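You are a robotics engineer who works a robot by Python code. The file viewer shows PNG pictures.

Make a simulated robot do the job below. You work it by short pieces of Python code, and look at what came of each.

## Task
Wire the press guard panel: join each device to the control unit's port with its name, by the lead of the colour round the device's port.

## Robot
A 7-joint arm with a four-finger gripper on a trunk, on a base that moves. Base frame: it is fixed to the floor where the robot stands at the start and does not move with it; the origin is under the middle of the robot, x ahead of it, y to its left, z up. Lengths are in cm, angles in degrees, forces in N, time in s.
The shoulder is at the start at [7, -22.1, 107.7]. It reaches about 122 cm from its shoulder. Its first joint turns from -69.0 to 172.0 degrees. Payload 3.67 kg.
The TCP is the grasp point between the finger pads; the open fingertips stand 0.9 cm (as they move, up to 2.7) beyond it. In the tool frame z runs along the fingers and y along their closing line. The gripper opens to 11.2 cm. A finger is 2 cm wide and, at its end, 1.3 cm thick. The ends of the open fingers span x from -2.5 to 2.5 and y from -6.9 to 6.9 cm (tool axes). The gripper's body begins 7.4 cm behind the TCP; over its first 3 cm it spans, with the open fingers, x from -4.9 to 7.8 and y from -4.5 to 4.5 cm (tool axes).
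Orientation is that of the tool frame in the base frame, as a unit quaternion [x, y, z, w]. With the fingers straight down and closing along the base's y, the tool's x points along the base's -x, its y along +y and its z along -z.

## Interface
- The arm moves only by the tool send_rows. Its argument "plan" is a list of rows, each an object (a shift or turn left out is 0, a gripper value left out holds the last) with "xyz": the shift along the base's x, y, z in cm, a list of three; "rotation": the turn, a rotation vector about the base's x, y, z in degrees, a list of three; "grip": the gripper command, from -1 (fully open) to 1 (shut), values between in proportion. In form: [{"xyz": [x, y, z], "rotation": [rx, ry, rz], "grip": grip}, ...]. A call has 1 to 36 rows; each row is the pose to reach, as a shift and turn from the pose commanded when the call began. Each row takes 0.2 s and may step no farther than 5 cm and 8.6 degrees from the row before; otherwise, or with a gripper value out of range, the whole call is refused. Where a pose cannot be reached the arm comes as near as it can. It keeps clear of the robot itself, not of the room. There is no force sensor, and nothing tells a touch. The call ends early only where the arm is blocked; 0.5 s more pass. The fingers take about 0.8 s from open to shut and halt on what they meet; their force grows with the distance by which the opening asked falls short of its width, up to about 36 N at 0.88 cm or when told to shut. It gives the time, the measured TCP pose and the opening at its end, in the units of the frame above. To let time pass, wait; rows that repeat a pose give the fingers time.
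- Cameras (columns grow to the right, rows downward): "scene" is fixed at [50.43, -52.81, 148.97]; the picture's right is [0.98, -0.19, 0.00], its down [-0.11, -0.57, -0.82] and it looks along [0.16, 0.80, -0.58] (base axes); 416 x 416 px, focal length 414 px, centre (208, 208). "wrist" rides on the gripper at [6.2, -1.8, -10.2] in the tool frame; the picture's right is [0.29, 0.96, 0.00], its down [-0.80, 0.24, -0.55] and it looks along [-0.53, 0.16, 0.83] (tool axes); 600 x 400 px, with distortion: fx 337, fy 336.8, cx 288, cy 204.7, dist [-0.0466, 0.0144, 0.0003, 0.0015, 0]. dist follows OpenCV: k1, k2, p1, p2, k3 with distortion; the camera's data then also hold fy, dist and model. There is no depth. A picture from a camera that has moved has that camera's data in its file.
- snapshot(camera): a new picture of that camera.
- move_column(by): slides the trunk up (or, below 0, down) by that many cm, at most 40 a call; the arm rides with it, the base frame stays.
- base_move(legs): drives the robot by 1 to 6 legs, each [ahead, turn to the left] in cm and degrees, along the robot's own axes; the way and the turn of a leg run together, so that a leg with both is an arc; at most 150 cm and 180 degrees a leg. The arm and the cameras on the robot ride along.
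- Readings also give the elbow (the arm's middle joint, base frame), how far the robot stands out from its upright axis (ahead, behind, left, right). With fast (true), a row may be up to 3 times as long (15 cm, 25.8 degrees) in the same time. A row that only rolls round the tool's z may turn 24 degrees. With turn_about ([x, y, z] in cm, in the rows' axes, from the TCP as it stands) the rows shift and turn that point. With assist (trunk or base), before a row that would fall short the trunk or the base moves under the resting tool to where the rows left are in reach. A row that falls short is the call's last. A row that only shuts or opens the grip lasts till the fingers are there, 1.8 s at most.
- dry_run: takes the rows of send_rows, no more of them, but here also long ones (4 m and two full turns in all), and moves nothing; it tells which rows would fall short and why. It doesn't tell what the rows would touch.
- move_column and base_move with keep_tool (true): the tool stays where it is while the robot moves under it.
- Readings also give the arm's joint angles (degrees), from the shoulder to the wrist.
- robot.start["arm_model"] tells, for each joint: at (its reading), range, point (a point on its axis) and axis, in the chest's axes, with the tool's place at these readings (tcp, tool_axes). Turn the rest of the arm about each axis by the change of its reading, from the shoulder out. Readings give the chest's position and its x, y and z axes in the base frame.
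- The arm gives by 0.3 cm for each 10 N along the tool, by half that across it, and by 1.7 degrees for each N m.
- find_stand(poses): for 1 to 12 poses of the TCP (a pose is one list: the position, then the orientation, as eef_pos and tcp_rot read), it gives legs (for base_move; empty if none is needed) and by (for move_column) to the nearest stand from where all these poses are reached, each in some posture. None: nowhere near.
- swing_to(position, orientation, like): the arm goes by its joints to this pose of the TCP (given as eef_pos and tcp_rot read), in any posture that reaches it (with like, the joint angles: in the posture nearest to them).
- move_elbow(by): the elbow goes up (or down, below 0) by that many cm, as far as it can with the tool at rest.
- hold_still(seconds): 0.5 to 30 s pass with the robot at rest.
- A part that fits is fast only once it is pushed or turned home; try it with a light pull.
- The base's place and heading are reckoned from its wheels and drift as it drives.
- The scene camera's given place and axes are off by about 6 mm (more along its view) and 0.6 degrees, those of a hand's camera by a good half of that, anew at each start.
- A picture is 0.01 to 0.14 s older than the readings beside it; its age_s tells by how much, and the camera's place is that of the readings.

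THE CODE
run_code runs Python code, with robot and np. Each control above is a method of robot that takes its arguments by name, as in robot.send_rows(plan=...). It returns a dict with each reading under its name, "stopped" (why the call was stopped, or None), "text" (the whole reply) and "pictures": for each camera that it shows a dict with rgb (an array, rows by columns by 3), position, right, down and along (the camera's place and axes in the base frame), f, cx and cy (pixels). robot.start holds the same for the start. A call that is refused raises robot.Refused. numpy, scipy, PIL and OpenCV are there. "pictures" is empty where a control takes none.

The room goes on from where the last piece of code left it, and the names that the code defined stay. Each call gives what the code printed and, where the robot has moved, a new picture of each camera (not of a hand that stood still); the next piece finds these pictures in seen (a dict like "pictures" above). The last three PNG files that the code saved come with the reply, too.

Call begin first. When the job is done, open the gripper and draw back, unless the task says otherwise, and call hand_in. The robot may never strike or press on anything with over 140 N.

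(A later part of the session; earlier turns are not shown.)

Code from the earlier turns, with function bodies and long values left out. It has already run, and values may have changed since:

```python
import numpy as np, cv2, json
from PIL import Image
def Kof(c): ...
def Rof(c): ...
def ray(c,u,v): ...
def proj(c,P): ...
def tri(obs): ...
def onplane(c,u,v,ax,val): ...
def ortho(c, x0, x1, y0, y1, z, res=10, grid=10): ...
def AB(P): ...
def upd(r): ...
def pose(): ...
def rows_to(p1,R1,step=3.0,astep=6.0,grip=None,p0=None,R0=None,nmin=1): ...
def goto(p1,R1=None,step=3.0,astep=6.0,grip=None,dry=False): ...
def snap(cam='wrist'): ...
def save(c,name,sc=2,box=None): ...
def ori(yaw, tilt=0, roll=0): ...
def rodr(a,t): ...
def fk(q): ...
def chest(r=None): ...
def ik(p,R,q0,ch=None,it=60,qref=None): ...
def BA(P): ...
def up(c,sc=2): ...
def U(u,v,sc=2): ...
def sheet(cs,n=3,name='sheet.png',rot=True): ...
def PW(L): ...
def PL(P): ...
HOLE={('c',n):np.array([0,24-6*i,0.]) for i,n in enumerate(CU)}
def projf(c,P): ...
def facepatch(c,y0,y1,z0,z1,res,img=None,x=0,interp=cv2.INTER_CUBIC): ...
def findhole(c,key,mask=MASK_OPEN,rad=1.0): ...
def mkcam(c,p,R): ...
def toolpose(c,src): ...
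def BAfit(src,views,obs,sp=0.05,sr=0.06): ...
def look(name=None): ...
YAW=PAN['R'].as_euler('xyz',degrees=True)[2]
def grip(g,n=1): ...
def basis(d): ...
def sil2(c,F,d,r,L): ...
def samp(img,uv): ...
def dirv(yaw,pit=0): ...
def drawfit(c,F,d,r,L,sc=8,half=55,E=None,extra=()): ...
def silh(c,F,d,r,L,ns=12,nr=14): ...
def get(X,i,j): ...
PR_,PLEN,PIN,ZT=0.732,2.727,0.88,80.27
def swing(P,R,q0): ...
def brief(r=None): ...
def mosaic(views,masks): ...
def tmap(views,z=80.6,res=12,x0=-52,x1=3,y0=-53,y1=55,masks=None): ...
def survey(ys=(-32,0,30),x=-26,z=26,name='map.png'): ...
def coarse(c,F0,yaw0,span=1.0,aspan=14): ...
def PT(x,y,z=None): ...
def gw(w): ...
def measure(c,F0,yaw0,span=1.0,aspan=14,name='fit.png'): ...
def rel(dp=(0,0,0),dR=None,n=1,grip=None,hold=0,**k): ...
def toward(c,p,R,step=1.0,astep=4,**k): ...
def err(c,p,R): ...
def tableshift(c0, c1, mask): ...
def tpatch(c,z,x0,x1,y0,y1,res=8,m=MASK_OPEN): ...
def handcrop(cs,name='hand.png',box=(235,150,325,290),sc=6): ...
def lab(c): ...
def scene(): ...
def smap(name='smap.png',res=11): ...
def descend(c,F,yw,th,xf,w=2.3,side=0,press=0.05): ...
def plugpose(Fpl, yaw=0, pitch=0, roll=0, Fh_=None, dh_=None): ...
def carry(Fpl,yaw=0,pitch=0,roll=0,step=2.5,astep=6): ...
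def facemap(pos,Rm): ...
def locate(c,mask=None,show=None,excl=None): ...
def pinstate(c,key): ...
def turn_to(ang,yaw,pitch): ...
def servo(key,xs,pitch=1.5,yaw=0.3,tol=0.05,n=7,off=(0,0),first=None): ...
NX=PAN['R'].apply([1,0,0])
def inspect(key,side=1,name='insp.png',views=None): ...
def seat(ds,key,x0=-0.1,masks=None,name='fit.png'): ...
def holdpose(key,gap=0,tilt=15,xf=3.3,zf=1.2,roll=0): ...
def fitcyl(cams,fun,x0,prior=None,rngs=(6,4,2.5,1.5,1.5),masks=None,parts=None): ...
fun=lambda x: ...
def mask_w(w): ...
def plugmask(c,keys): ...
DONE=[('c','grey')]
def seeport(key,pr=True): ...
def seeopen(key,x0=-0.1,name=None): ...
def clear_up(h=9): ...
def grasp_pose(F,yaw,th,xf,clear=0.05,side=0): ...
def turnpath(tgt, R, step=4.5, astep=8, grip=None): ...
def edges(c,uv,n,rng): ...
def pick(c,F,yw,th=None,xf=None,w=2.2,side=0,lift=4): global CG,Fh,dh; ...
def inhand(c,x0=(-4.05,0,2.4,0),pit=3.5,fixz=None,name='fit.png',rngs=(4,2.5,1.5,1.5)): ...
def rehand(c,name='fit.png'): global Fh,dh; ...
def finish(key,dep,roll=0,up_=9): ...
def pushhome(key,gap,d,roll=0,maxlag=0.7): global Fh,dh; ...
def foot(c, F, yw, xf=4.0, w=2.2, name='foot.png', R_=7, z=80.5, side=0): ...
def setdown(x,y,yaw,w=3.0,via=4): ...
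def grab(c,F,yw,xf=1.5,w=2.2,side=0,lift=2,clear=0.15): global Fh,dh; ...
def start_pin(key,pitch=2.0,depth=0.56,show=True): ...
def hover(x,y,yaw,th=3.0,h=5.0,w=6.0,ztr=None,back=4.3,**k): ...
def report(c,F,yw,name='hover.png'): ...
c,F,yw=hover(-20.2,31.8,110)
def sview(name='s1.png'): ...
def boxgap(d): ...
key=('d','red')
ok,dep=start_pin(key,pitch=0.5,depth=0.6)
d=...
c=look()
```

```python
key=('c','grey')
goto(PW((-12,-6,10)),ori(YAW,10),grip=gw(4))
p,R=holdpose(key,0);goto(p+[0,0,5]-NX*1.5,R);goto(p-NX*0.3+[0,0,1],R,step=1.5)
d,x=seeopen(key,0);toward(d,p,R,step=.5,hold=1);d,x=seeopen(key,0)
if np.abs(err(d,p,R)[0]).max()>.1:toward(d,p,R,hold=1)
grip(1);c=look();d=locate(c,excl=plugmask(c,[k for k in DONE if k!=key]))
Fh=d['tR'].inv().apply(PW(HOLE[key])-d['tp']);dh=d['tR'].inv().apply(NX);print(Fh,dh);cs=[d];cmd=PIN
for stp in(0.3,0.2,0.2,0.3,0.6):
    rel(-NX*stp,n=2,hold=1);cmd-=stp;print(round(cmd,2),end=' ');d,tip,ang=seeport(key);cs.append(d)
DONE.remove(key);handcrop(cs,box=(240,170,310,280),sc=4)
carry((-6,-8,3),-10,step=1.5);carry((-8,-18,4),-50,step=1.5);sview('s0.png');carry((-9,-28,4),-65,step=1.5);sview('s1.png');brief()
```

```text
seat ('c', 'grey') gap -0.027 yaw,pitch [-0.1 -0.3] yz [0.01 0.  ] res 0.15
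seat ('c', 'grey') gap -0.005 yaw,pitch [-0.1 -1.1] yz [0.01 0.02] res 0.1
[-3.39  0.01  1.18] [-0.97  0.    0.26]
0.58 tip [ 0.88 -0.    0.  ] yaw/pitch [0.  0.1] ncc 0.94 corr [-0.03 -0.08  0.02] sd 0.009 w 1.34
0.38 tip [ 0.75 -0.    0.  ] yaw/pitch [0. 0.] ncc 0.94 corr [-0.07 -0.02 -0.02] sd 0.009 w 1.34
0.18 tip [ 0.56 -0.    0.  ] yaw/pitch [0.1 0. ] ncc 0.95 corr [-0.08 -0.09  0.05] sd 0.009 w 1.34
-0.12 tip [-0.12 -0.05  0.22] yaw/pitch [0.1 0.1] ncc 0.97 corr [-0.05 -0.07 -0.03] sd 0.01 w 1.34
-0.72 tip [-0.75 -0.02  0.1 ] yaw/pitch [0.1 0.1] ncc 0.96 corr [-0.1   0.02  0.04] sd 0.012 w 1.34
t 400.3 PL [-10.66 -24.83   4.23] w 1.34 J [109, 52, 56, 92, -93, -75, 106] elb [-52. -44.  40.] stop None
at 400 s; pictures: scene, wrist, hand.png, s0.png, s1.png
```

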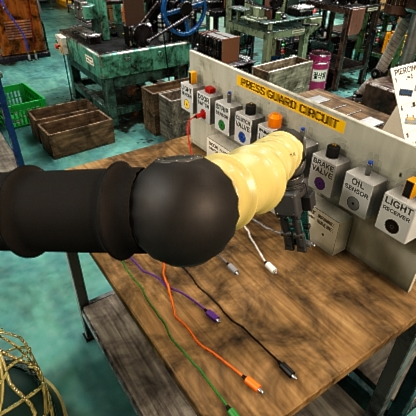

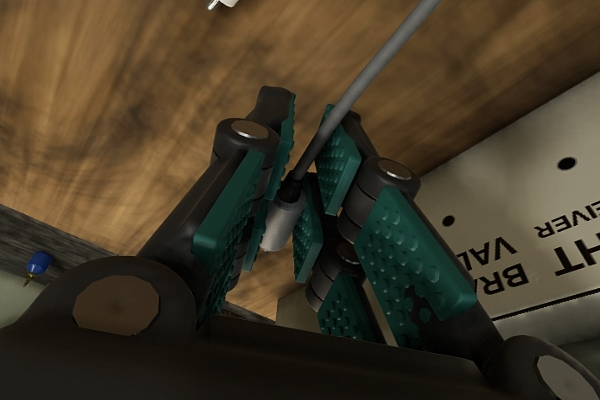

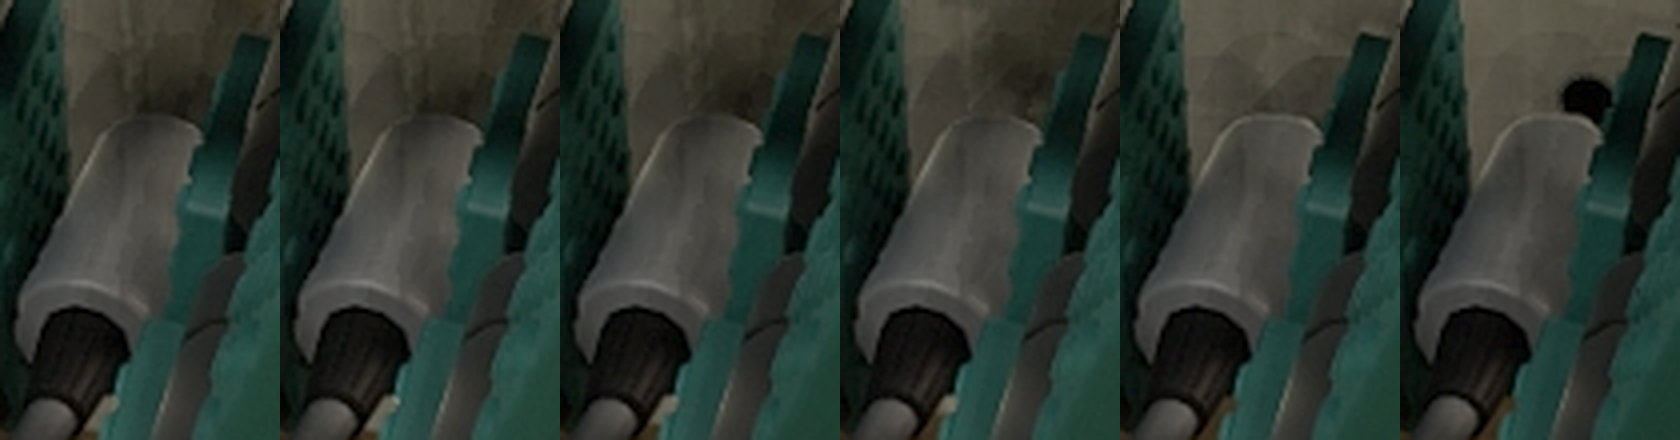

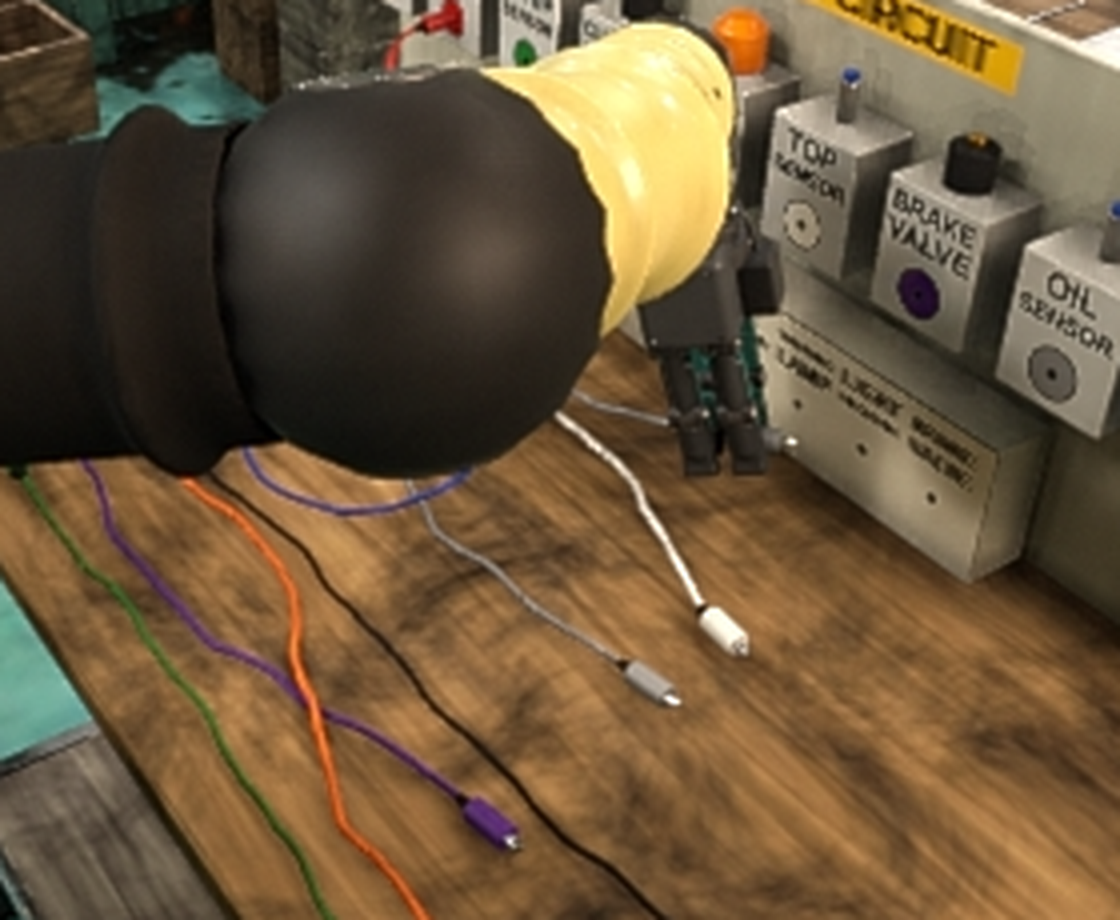

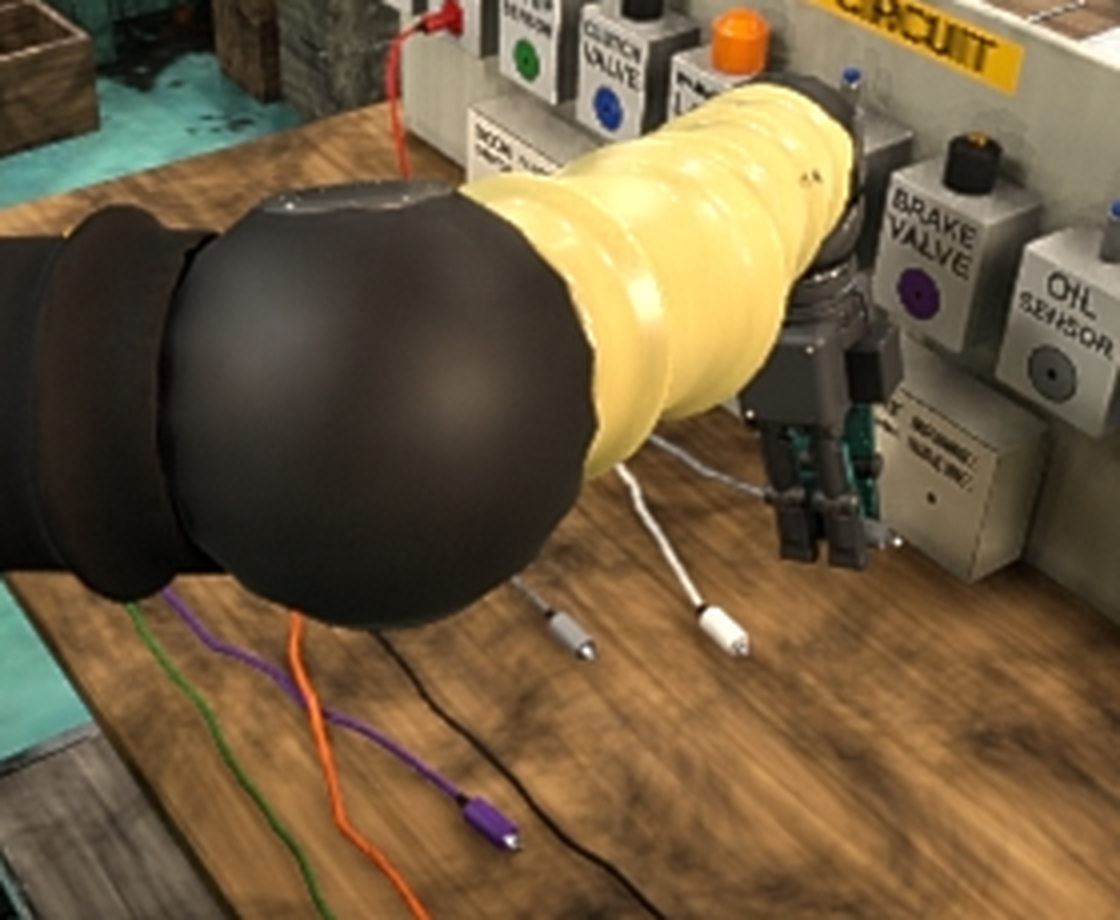

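```python
r=upd(robot.move_elbow(by=18));brief();sview('s0.png')
carry((-10,-38,4),-70,step=1.5);brief();sview('s1.png')
```

```text
t 403.1 PL [-10.6  -24.78   4.19] w 1.34 J [130, 28, 12, 92, -61, -45, 98] elb [-48. -28.  57.] stop None
t 405.0 PL [-11.39 -34.5    4.31] w 1.34 J [131, 34, 9, 88, -61, -47, 94] elb [-51. -34.  56.] stop None
at 405 s; pictures: scene, wrist, s0.png, s1.png
```

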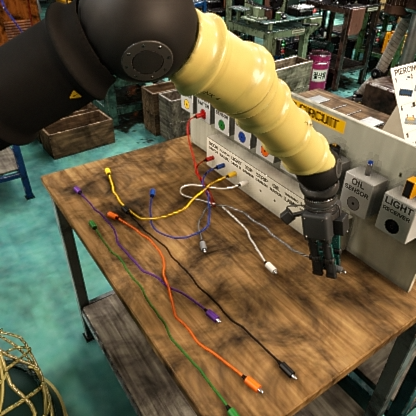

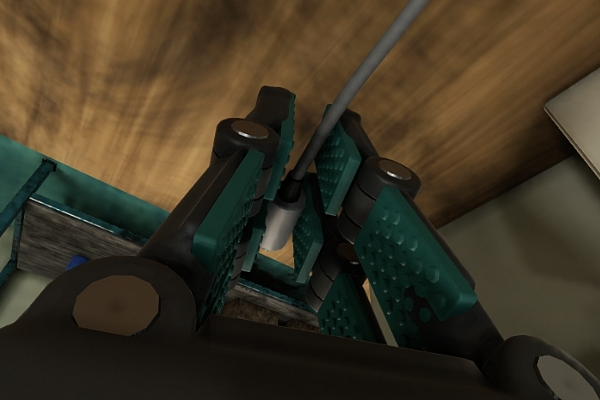

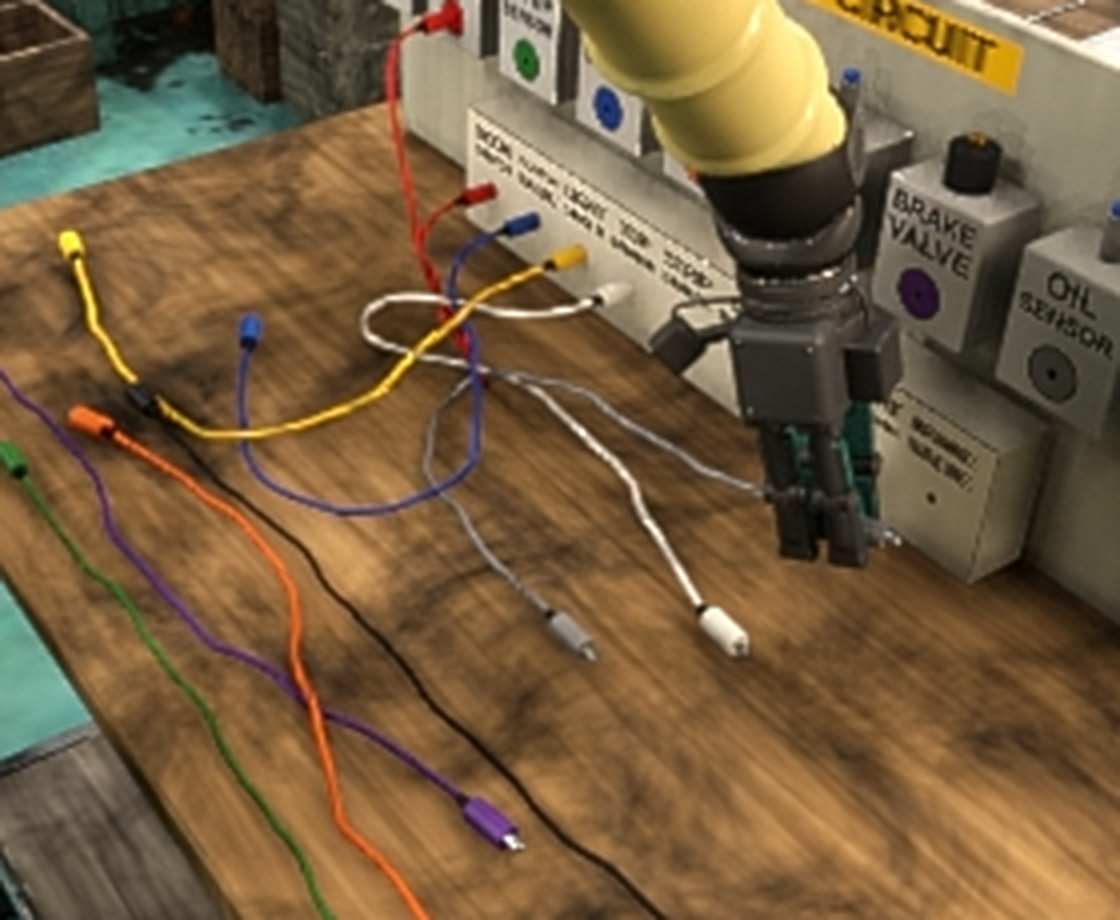

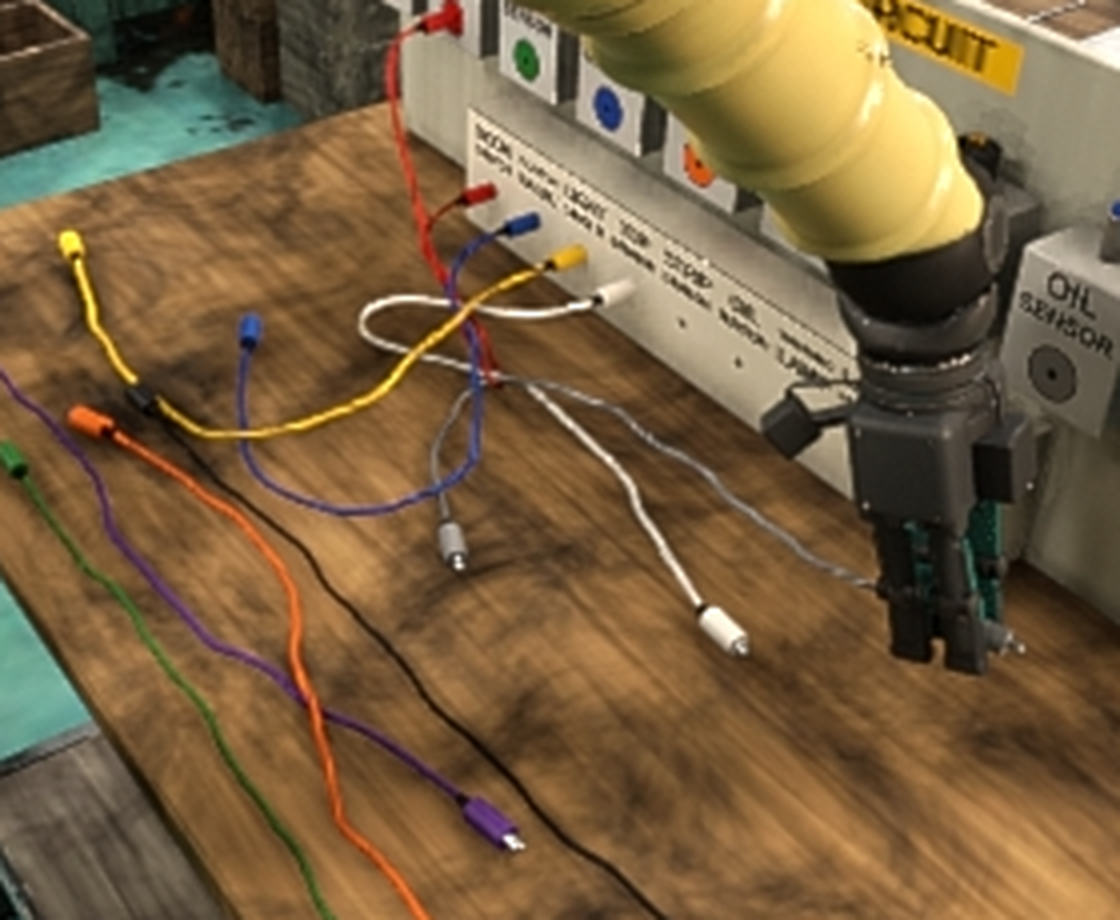

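```python
def strip(ims,name='strip.png',n=3):
    while len(ims)%n:ims.append(np.zeros_like(ims[0]))
    Image.fromarray(np.vstack([np.hstack(ims[i:i+n]) for i in range(0,len(ims),n)])).save(name)
def sc_crop(box=(160,140,270,260),sc=5):
    return np.array(Image.fromarray(snap('scene')['rgb']).crop(box).resize(((box[2]-box[0])*sc,(box[3]-box[1])*sc),Image.LANCZOS))
ims=[]
for y in(-43,-47,-50):
    carry((-10,y,4),-75,step=1.0);ims.append(sc_crop())
brief();strip(ims)
```

```text
t 409.8 PL [-11.05 -46.47   4.24] w 1.34 J [129, 41, 8, 79, -59, -50, 87] elb [-52. -38.  53.] stop None
at 410 s; pictures: scene, wrist, strip.png
```

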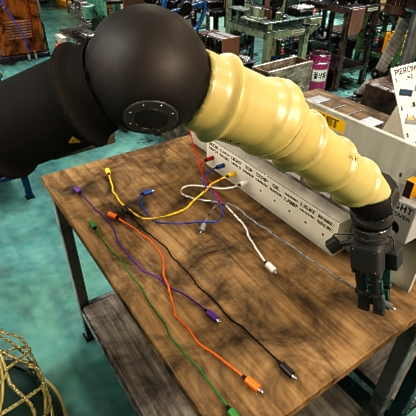

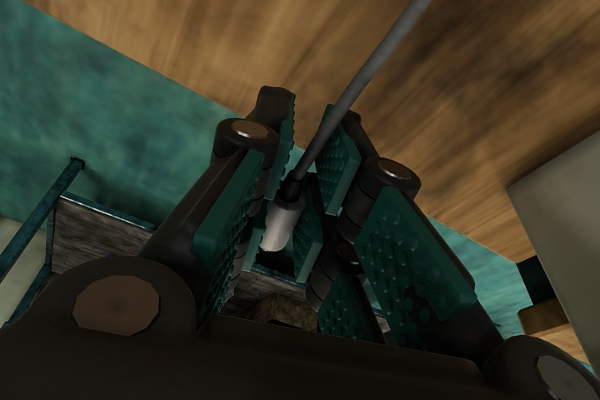

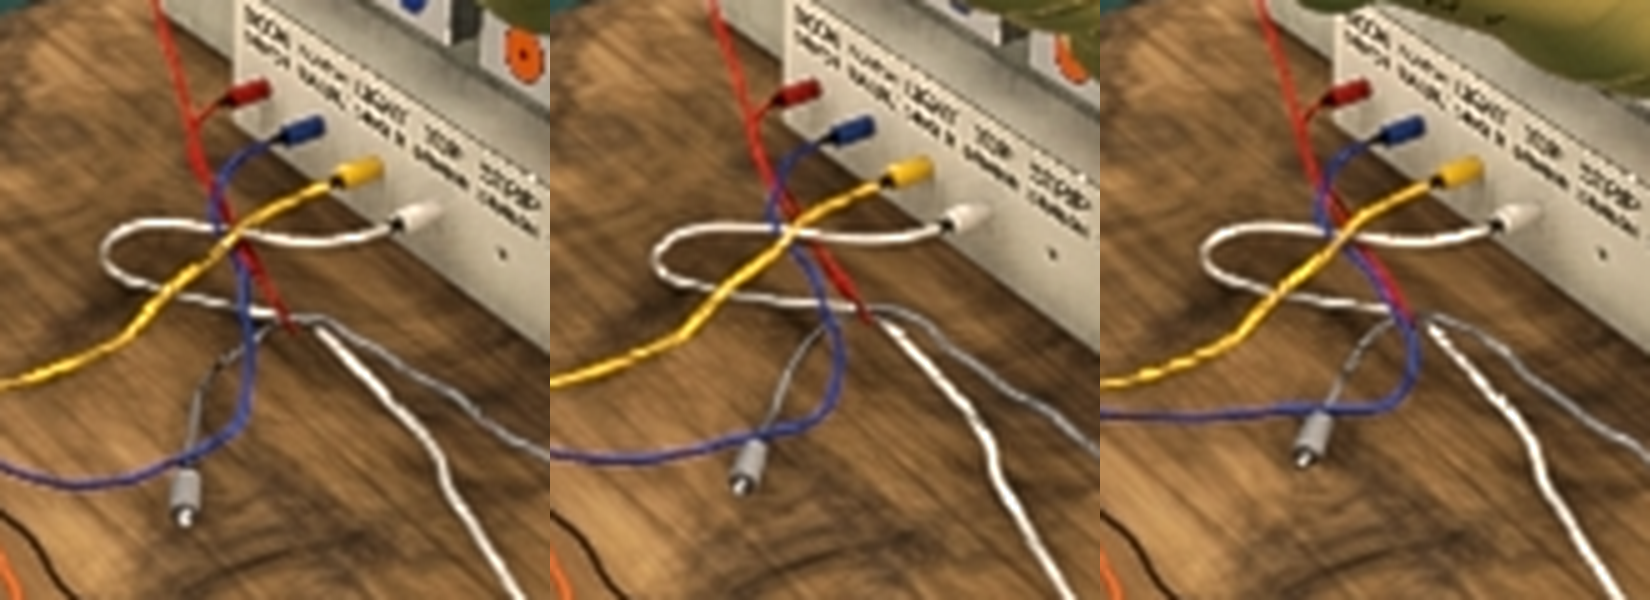

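```python
ims=[]
for y,z in((-52,5),(-54,6),(-55.5,7)):
    carry((-10,y,z),-75,step=1.0);ims.append(sc_crop((185,150,255,250),8))
brief();strip(ims)
```

```text
t 413.0 PL [-11.04 -52.27   7.41] w 1.34 J [130, 44, 7, 74, -58, -53, 80] elb [-54. -40.  52.] stop None
at 413 s; pictures: scene, wrist, strip.png
```

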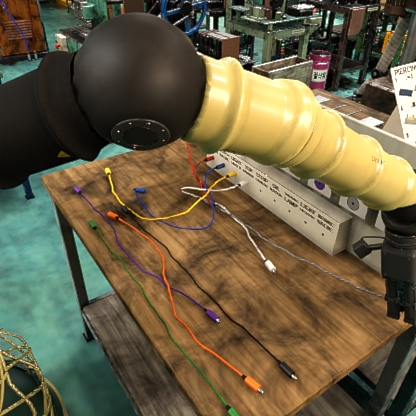

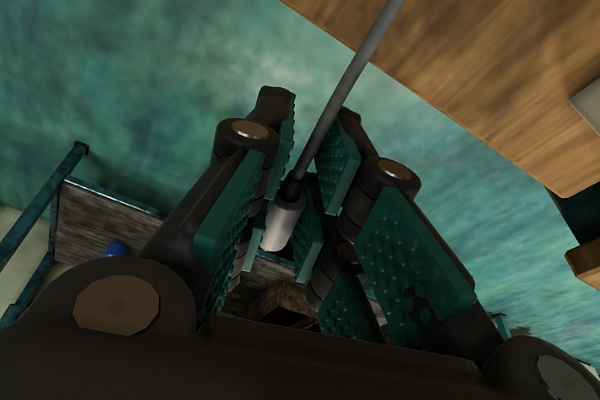

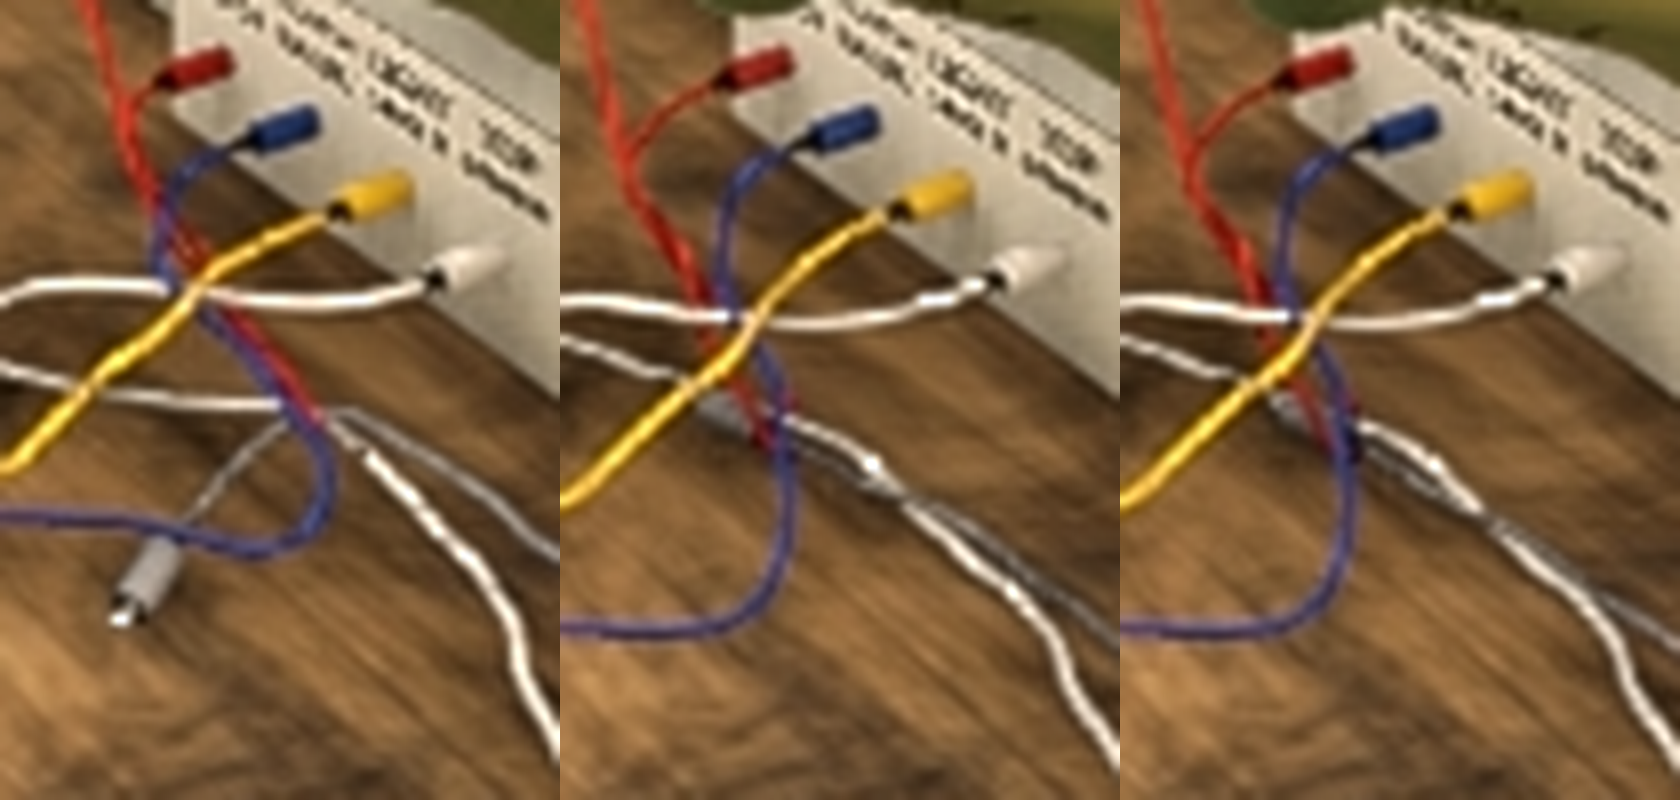

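```python
ims=[]
for y,z in((-57.5,7.5),(-59.5,8),(-61.5,8.5)):
    carry((-10,y,z),-75,step=1.0);ims.append(sc_crop((185,150,255,250),8))
brief();strip(ims)
```

```text
t 416.4 PL [-10.92 -58.11   8.96] w 1.34 J [129, 46, 8, 67, -56, -56, 73] elb [-55. -42.  51.] stop None
at 416 s; pictures: scene, wrist, strip.png
```

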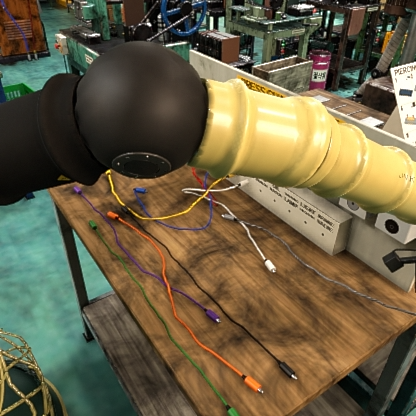

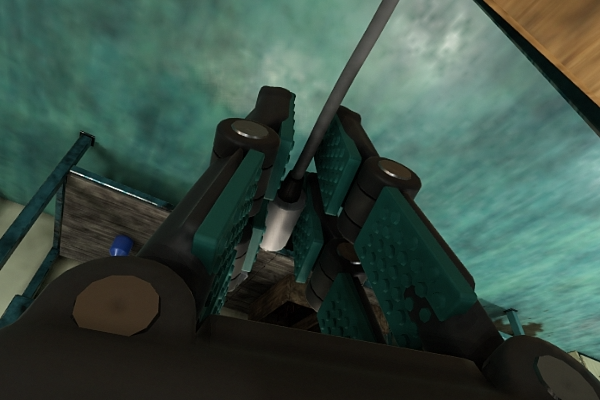

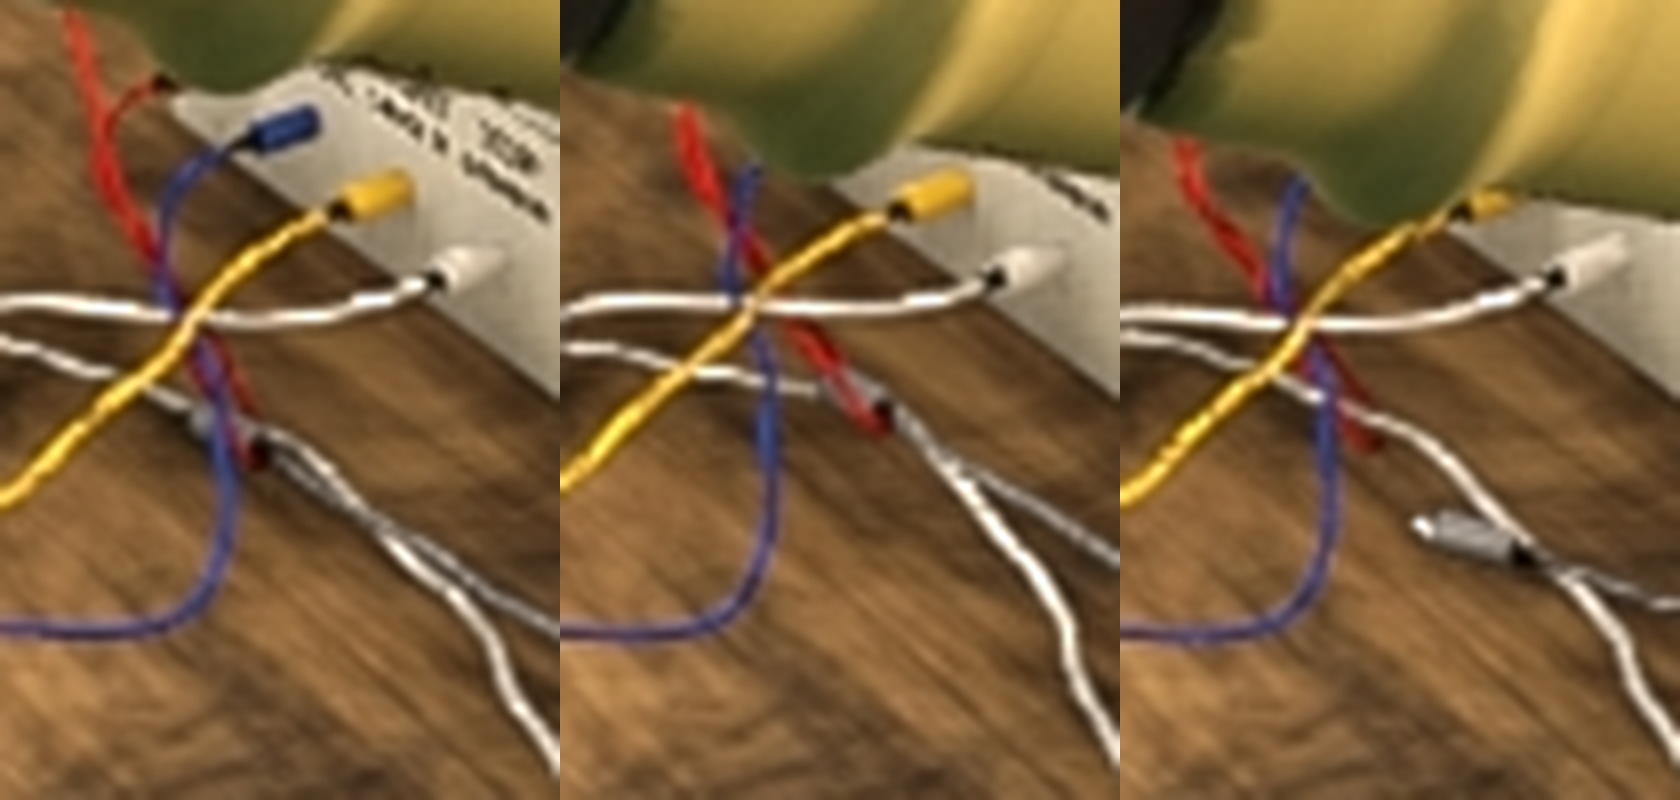

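```python
c0=cs[-1]
carry((-8,-52,14),-50,step=1.5);carry((-6,-42,15),-20,step=1.5);sview('s0.png');carry((-3,-30,12.9),0,step=1.5);brief();smap();c=look()
a=inhand(c0,x0=(*Fh,0),pit=15,fixz=Fh[2],name=None);b=inhand(c,x0=(*Fh,0),pit=15,fixz=Fh[2],name=None);handcrop([c0,c],box=(240,170,320,280),sc=6);
```

```text
t 422.4 PL [ -6.6  -29.99  13.22] w 1.34 J [132, 45, 25, 86, -63, -50, 22] elb [-55. -41.  54.] stop None
in hand [-3.43  0.03  1.18] yaw 0.0 res 0.17 tip [-4.28  0.03  1.41]
in hand [-3.39  0.03  1.18] yaw 0.1 res 0.44 tip [-4.24  0.03  1.41]
at 422 s; pictures: scene, wrist, s0.png, smap.png, hand.png
```

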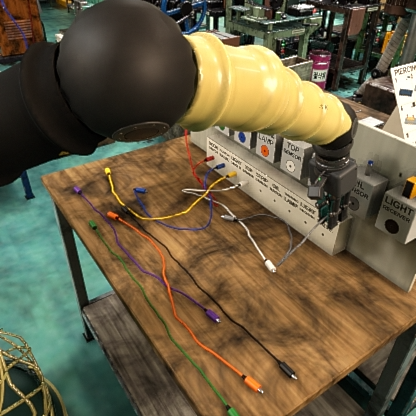

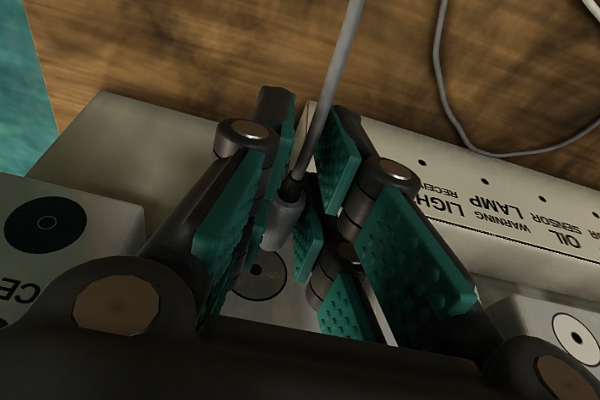

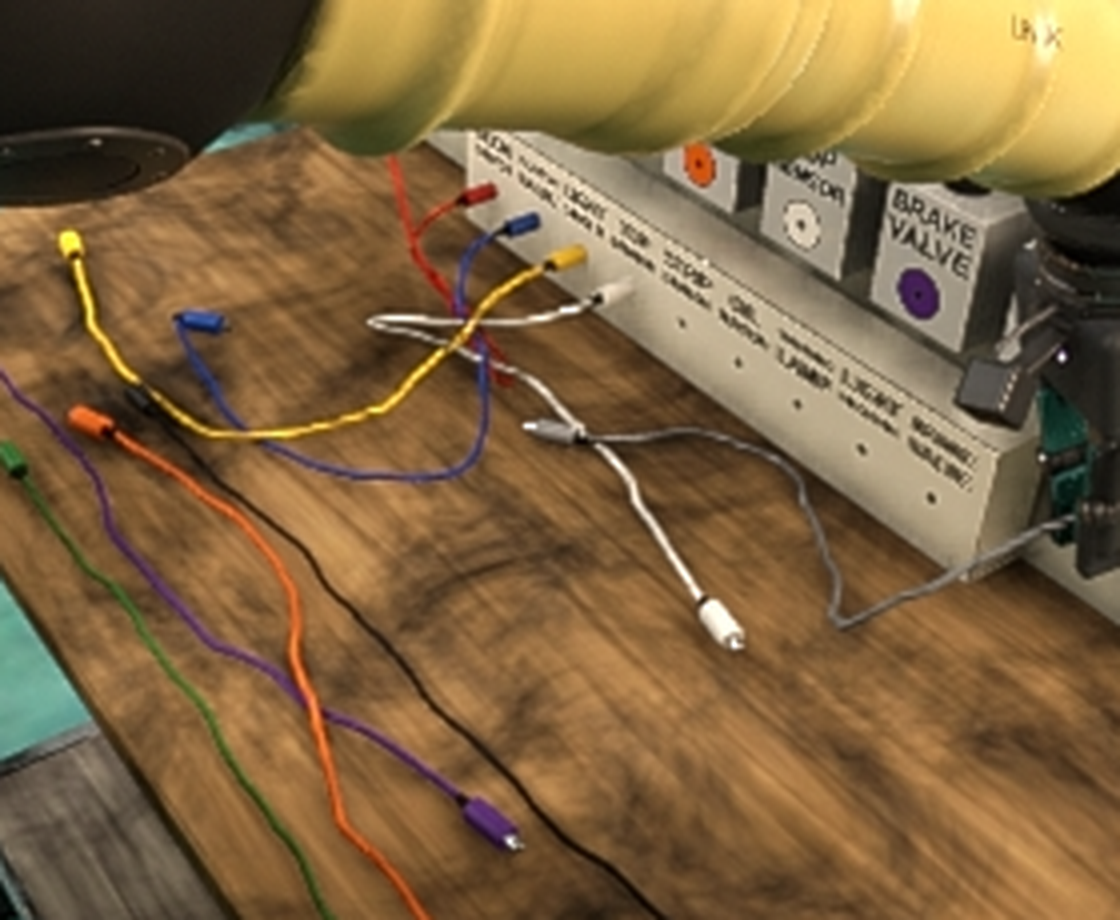

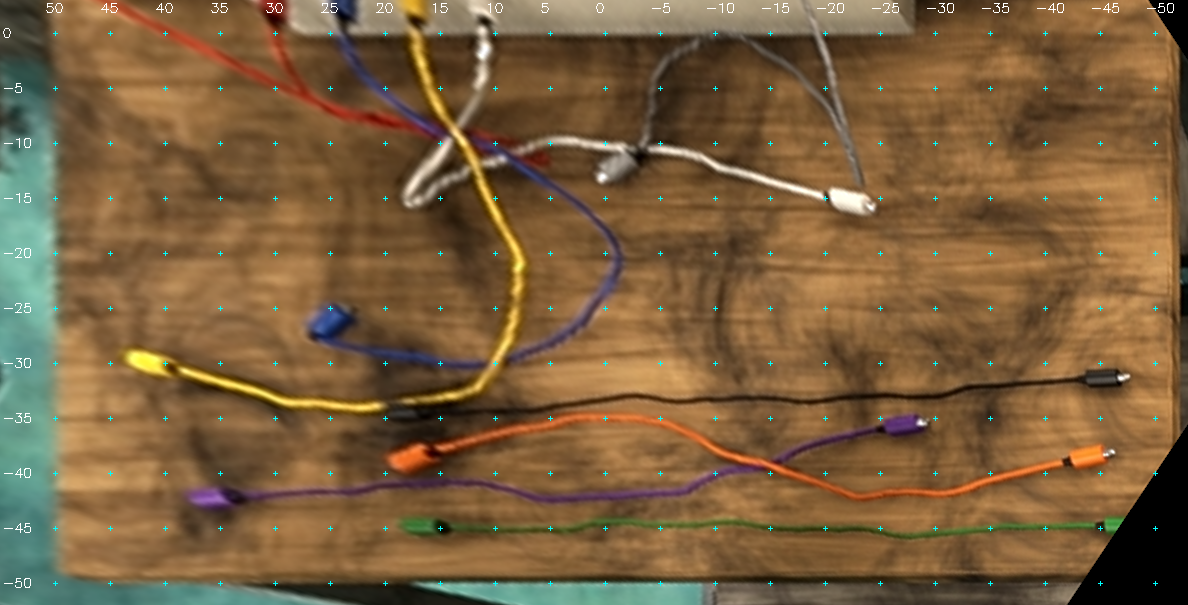

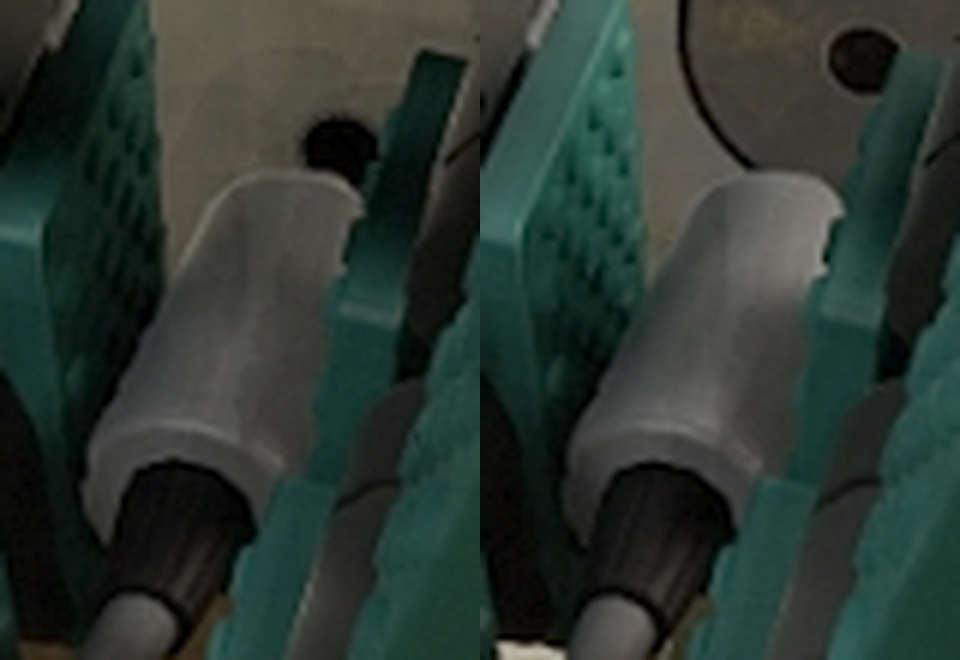

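```python
key=('d','grey');ok,dep=start_pin(key,pitch=0.0,depth=0.6)
if ok:
    d,x=finish(key,dep);clear_up(6);brief()
    goto(PW((-20,-20,22)),ori(YAW,0),grip=-1);goto(PW((-20,-10,13)),ori(YAW-15,-8),grip=-1);c=look();up(c,2.3).save('p0.png');brief()
```

```text
in hand [-3.39  0.03  1.18] yaw 0.0 res 0.4 tip [-4.25  0.03  1.41]
tip [-2.22  0.01  0.07] yaw/pitch [0.1 0.5] ncc 0.94 corr [-0.03 -0.08 -0.01] sd 0.01 w 1.34
tip [-0.3   0.04 -0.04] yaw/pitch [0.2 0. ] ncc 0.94 corr [-0.07 -0.06  0.01] sd 0.007 w 1.34
  cmd 0.2 tip [0.09 0.01 0.  ] [ 0.3 -0.2]
  cmd 0.5 tip [0.29 0.01 0.01] [ 0.2 -0.3]
  cmd 0.7 tip [0.39 0.01 0.  ] [ 0.  -0.4]
  cmd 0.83 tip [0.49 0.01 0.  ] [ 0.1 -0.4]
  cmd 0.95 tip [0.61 0.01 0.01] [ 0.2 -0.4]
box above
in hand [-3.4   0.03  1.18] yaw 0.1 res 0.16 tip [-4.25  0.03  1.41]
depth 0.62
seat ('d', 'grey') gap 0.285 yaw,pitch [ 0.3 -1.7] yz [0.   0.01] res 0.12
held [-3.31  0.01  1.14] w 1.34
  cmd 1.18 tip [ 0.86 -0.01 -0.  ]
  cmd 1.31 tip [ 0.86 -0.01 -0.  ]
light pull gave 0.003
seat ('d', 'grey') gap 0.016 yaw,pitch [ 0.3 -1.4] yz [0.   0.01] res 0.1
t 437.6 PL [ -6.68 -29.83  19.5 ] w 3.93 J [136, 46, 26, 86, -61, -55, 20] elb [-57. -41.  56.] stop None
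t 440.8 PL [-20.1   -9.56  12.95] w 11.19 J [135, 34, 27, 100, -46, -62, 47] elb [-52. -32.  60.] stop None
at 441 s; pictures: scene, wrist, hand.png, seat.png, p0.png
```

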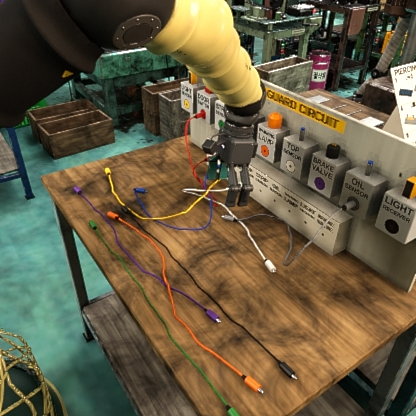

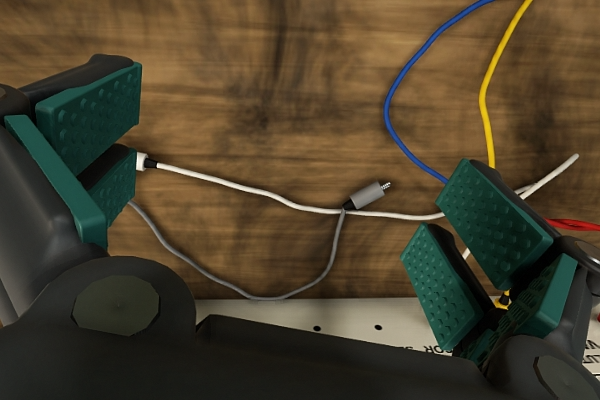

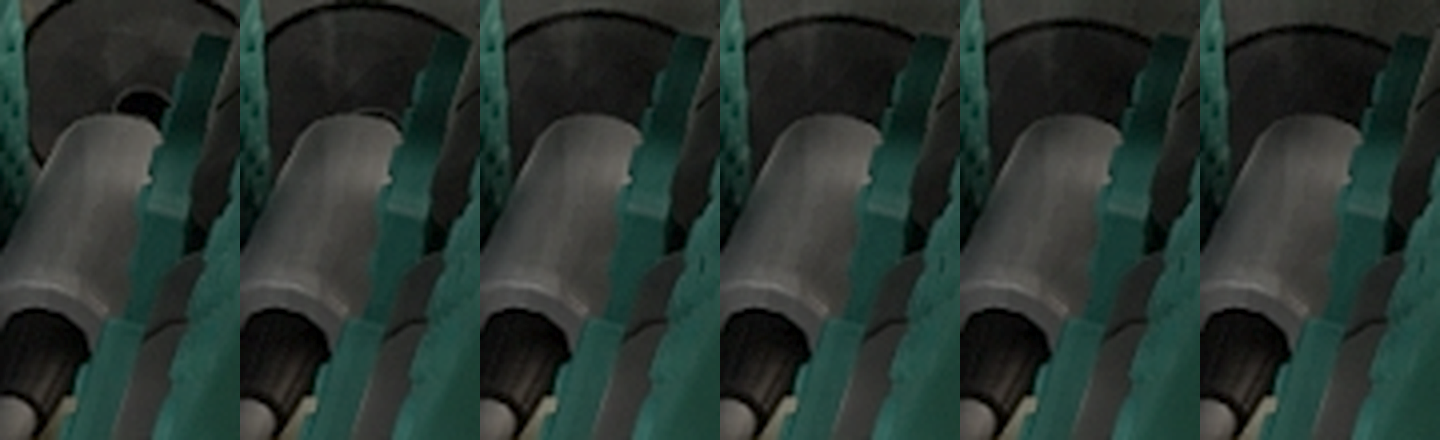

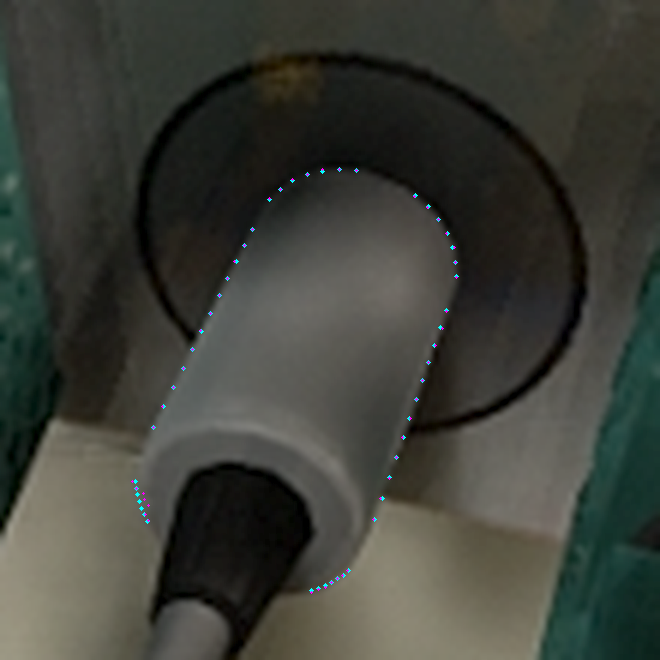

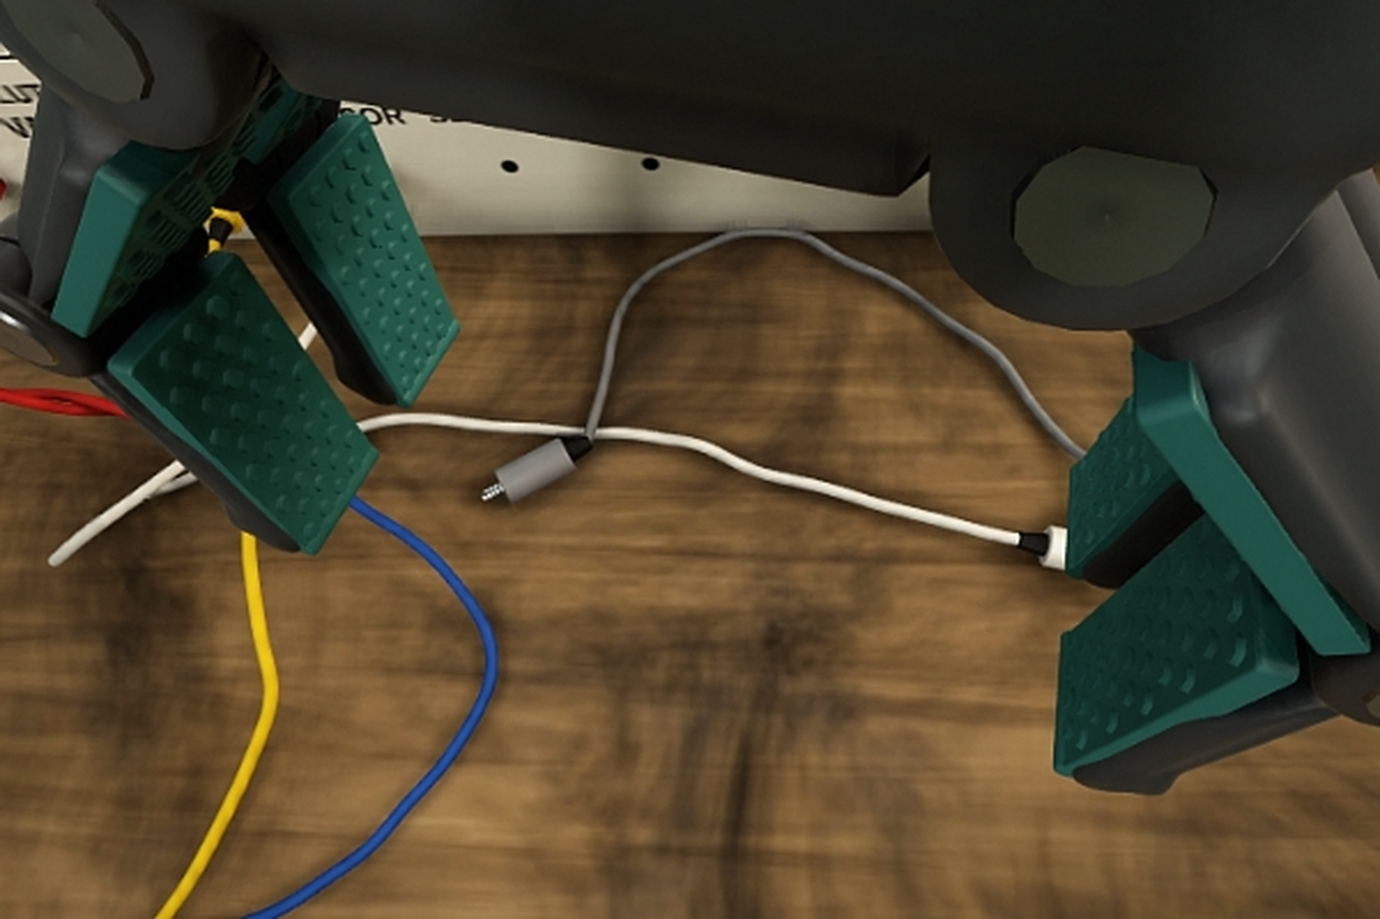

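```python
cA=c
goto(PW((-22,-22,16)),ori(YAW-15,-8),grip=-1);cB=look();up(cB,2).save('p0.png')
goto(PW((-17,-14,12)),ori(YAW-80,5),grip=-1);cC=look();up(cC,2).save('p1.png');brief()
Image.fromarray(tmap([cA,cB],res=25,x0=-32,x1=2,y0=-38,y1=18)).save('map.png')
```

```text
t 445.2 PL [-16.81 -14.12  12.02] w 11.19 J [140, 22, 12, 100, -42, -48, 106] elb [-52. -24.  65.] stop None
at 445 s; pictures: scene, wrist, p0.png, p1.png, map.png
```

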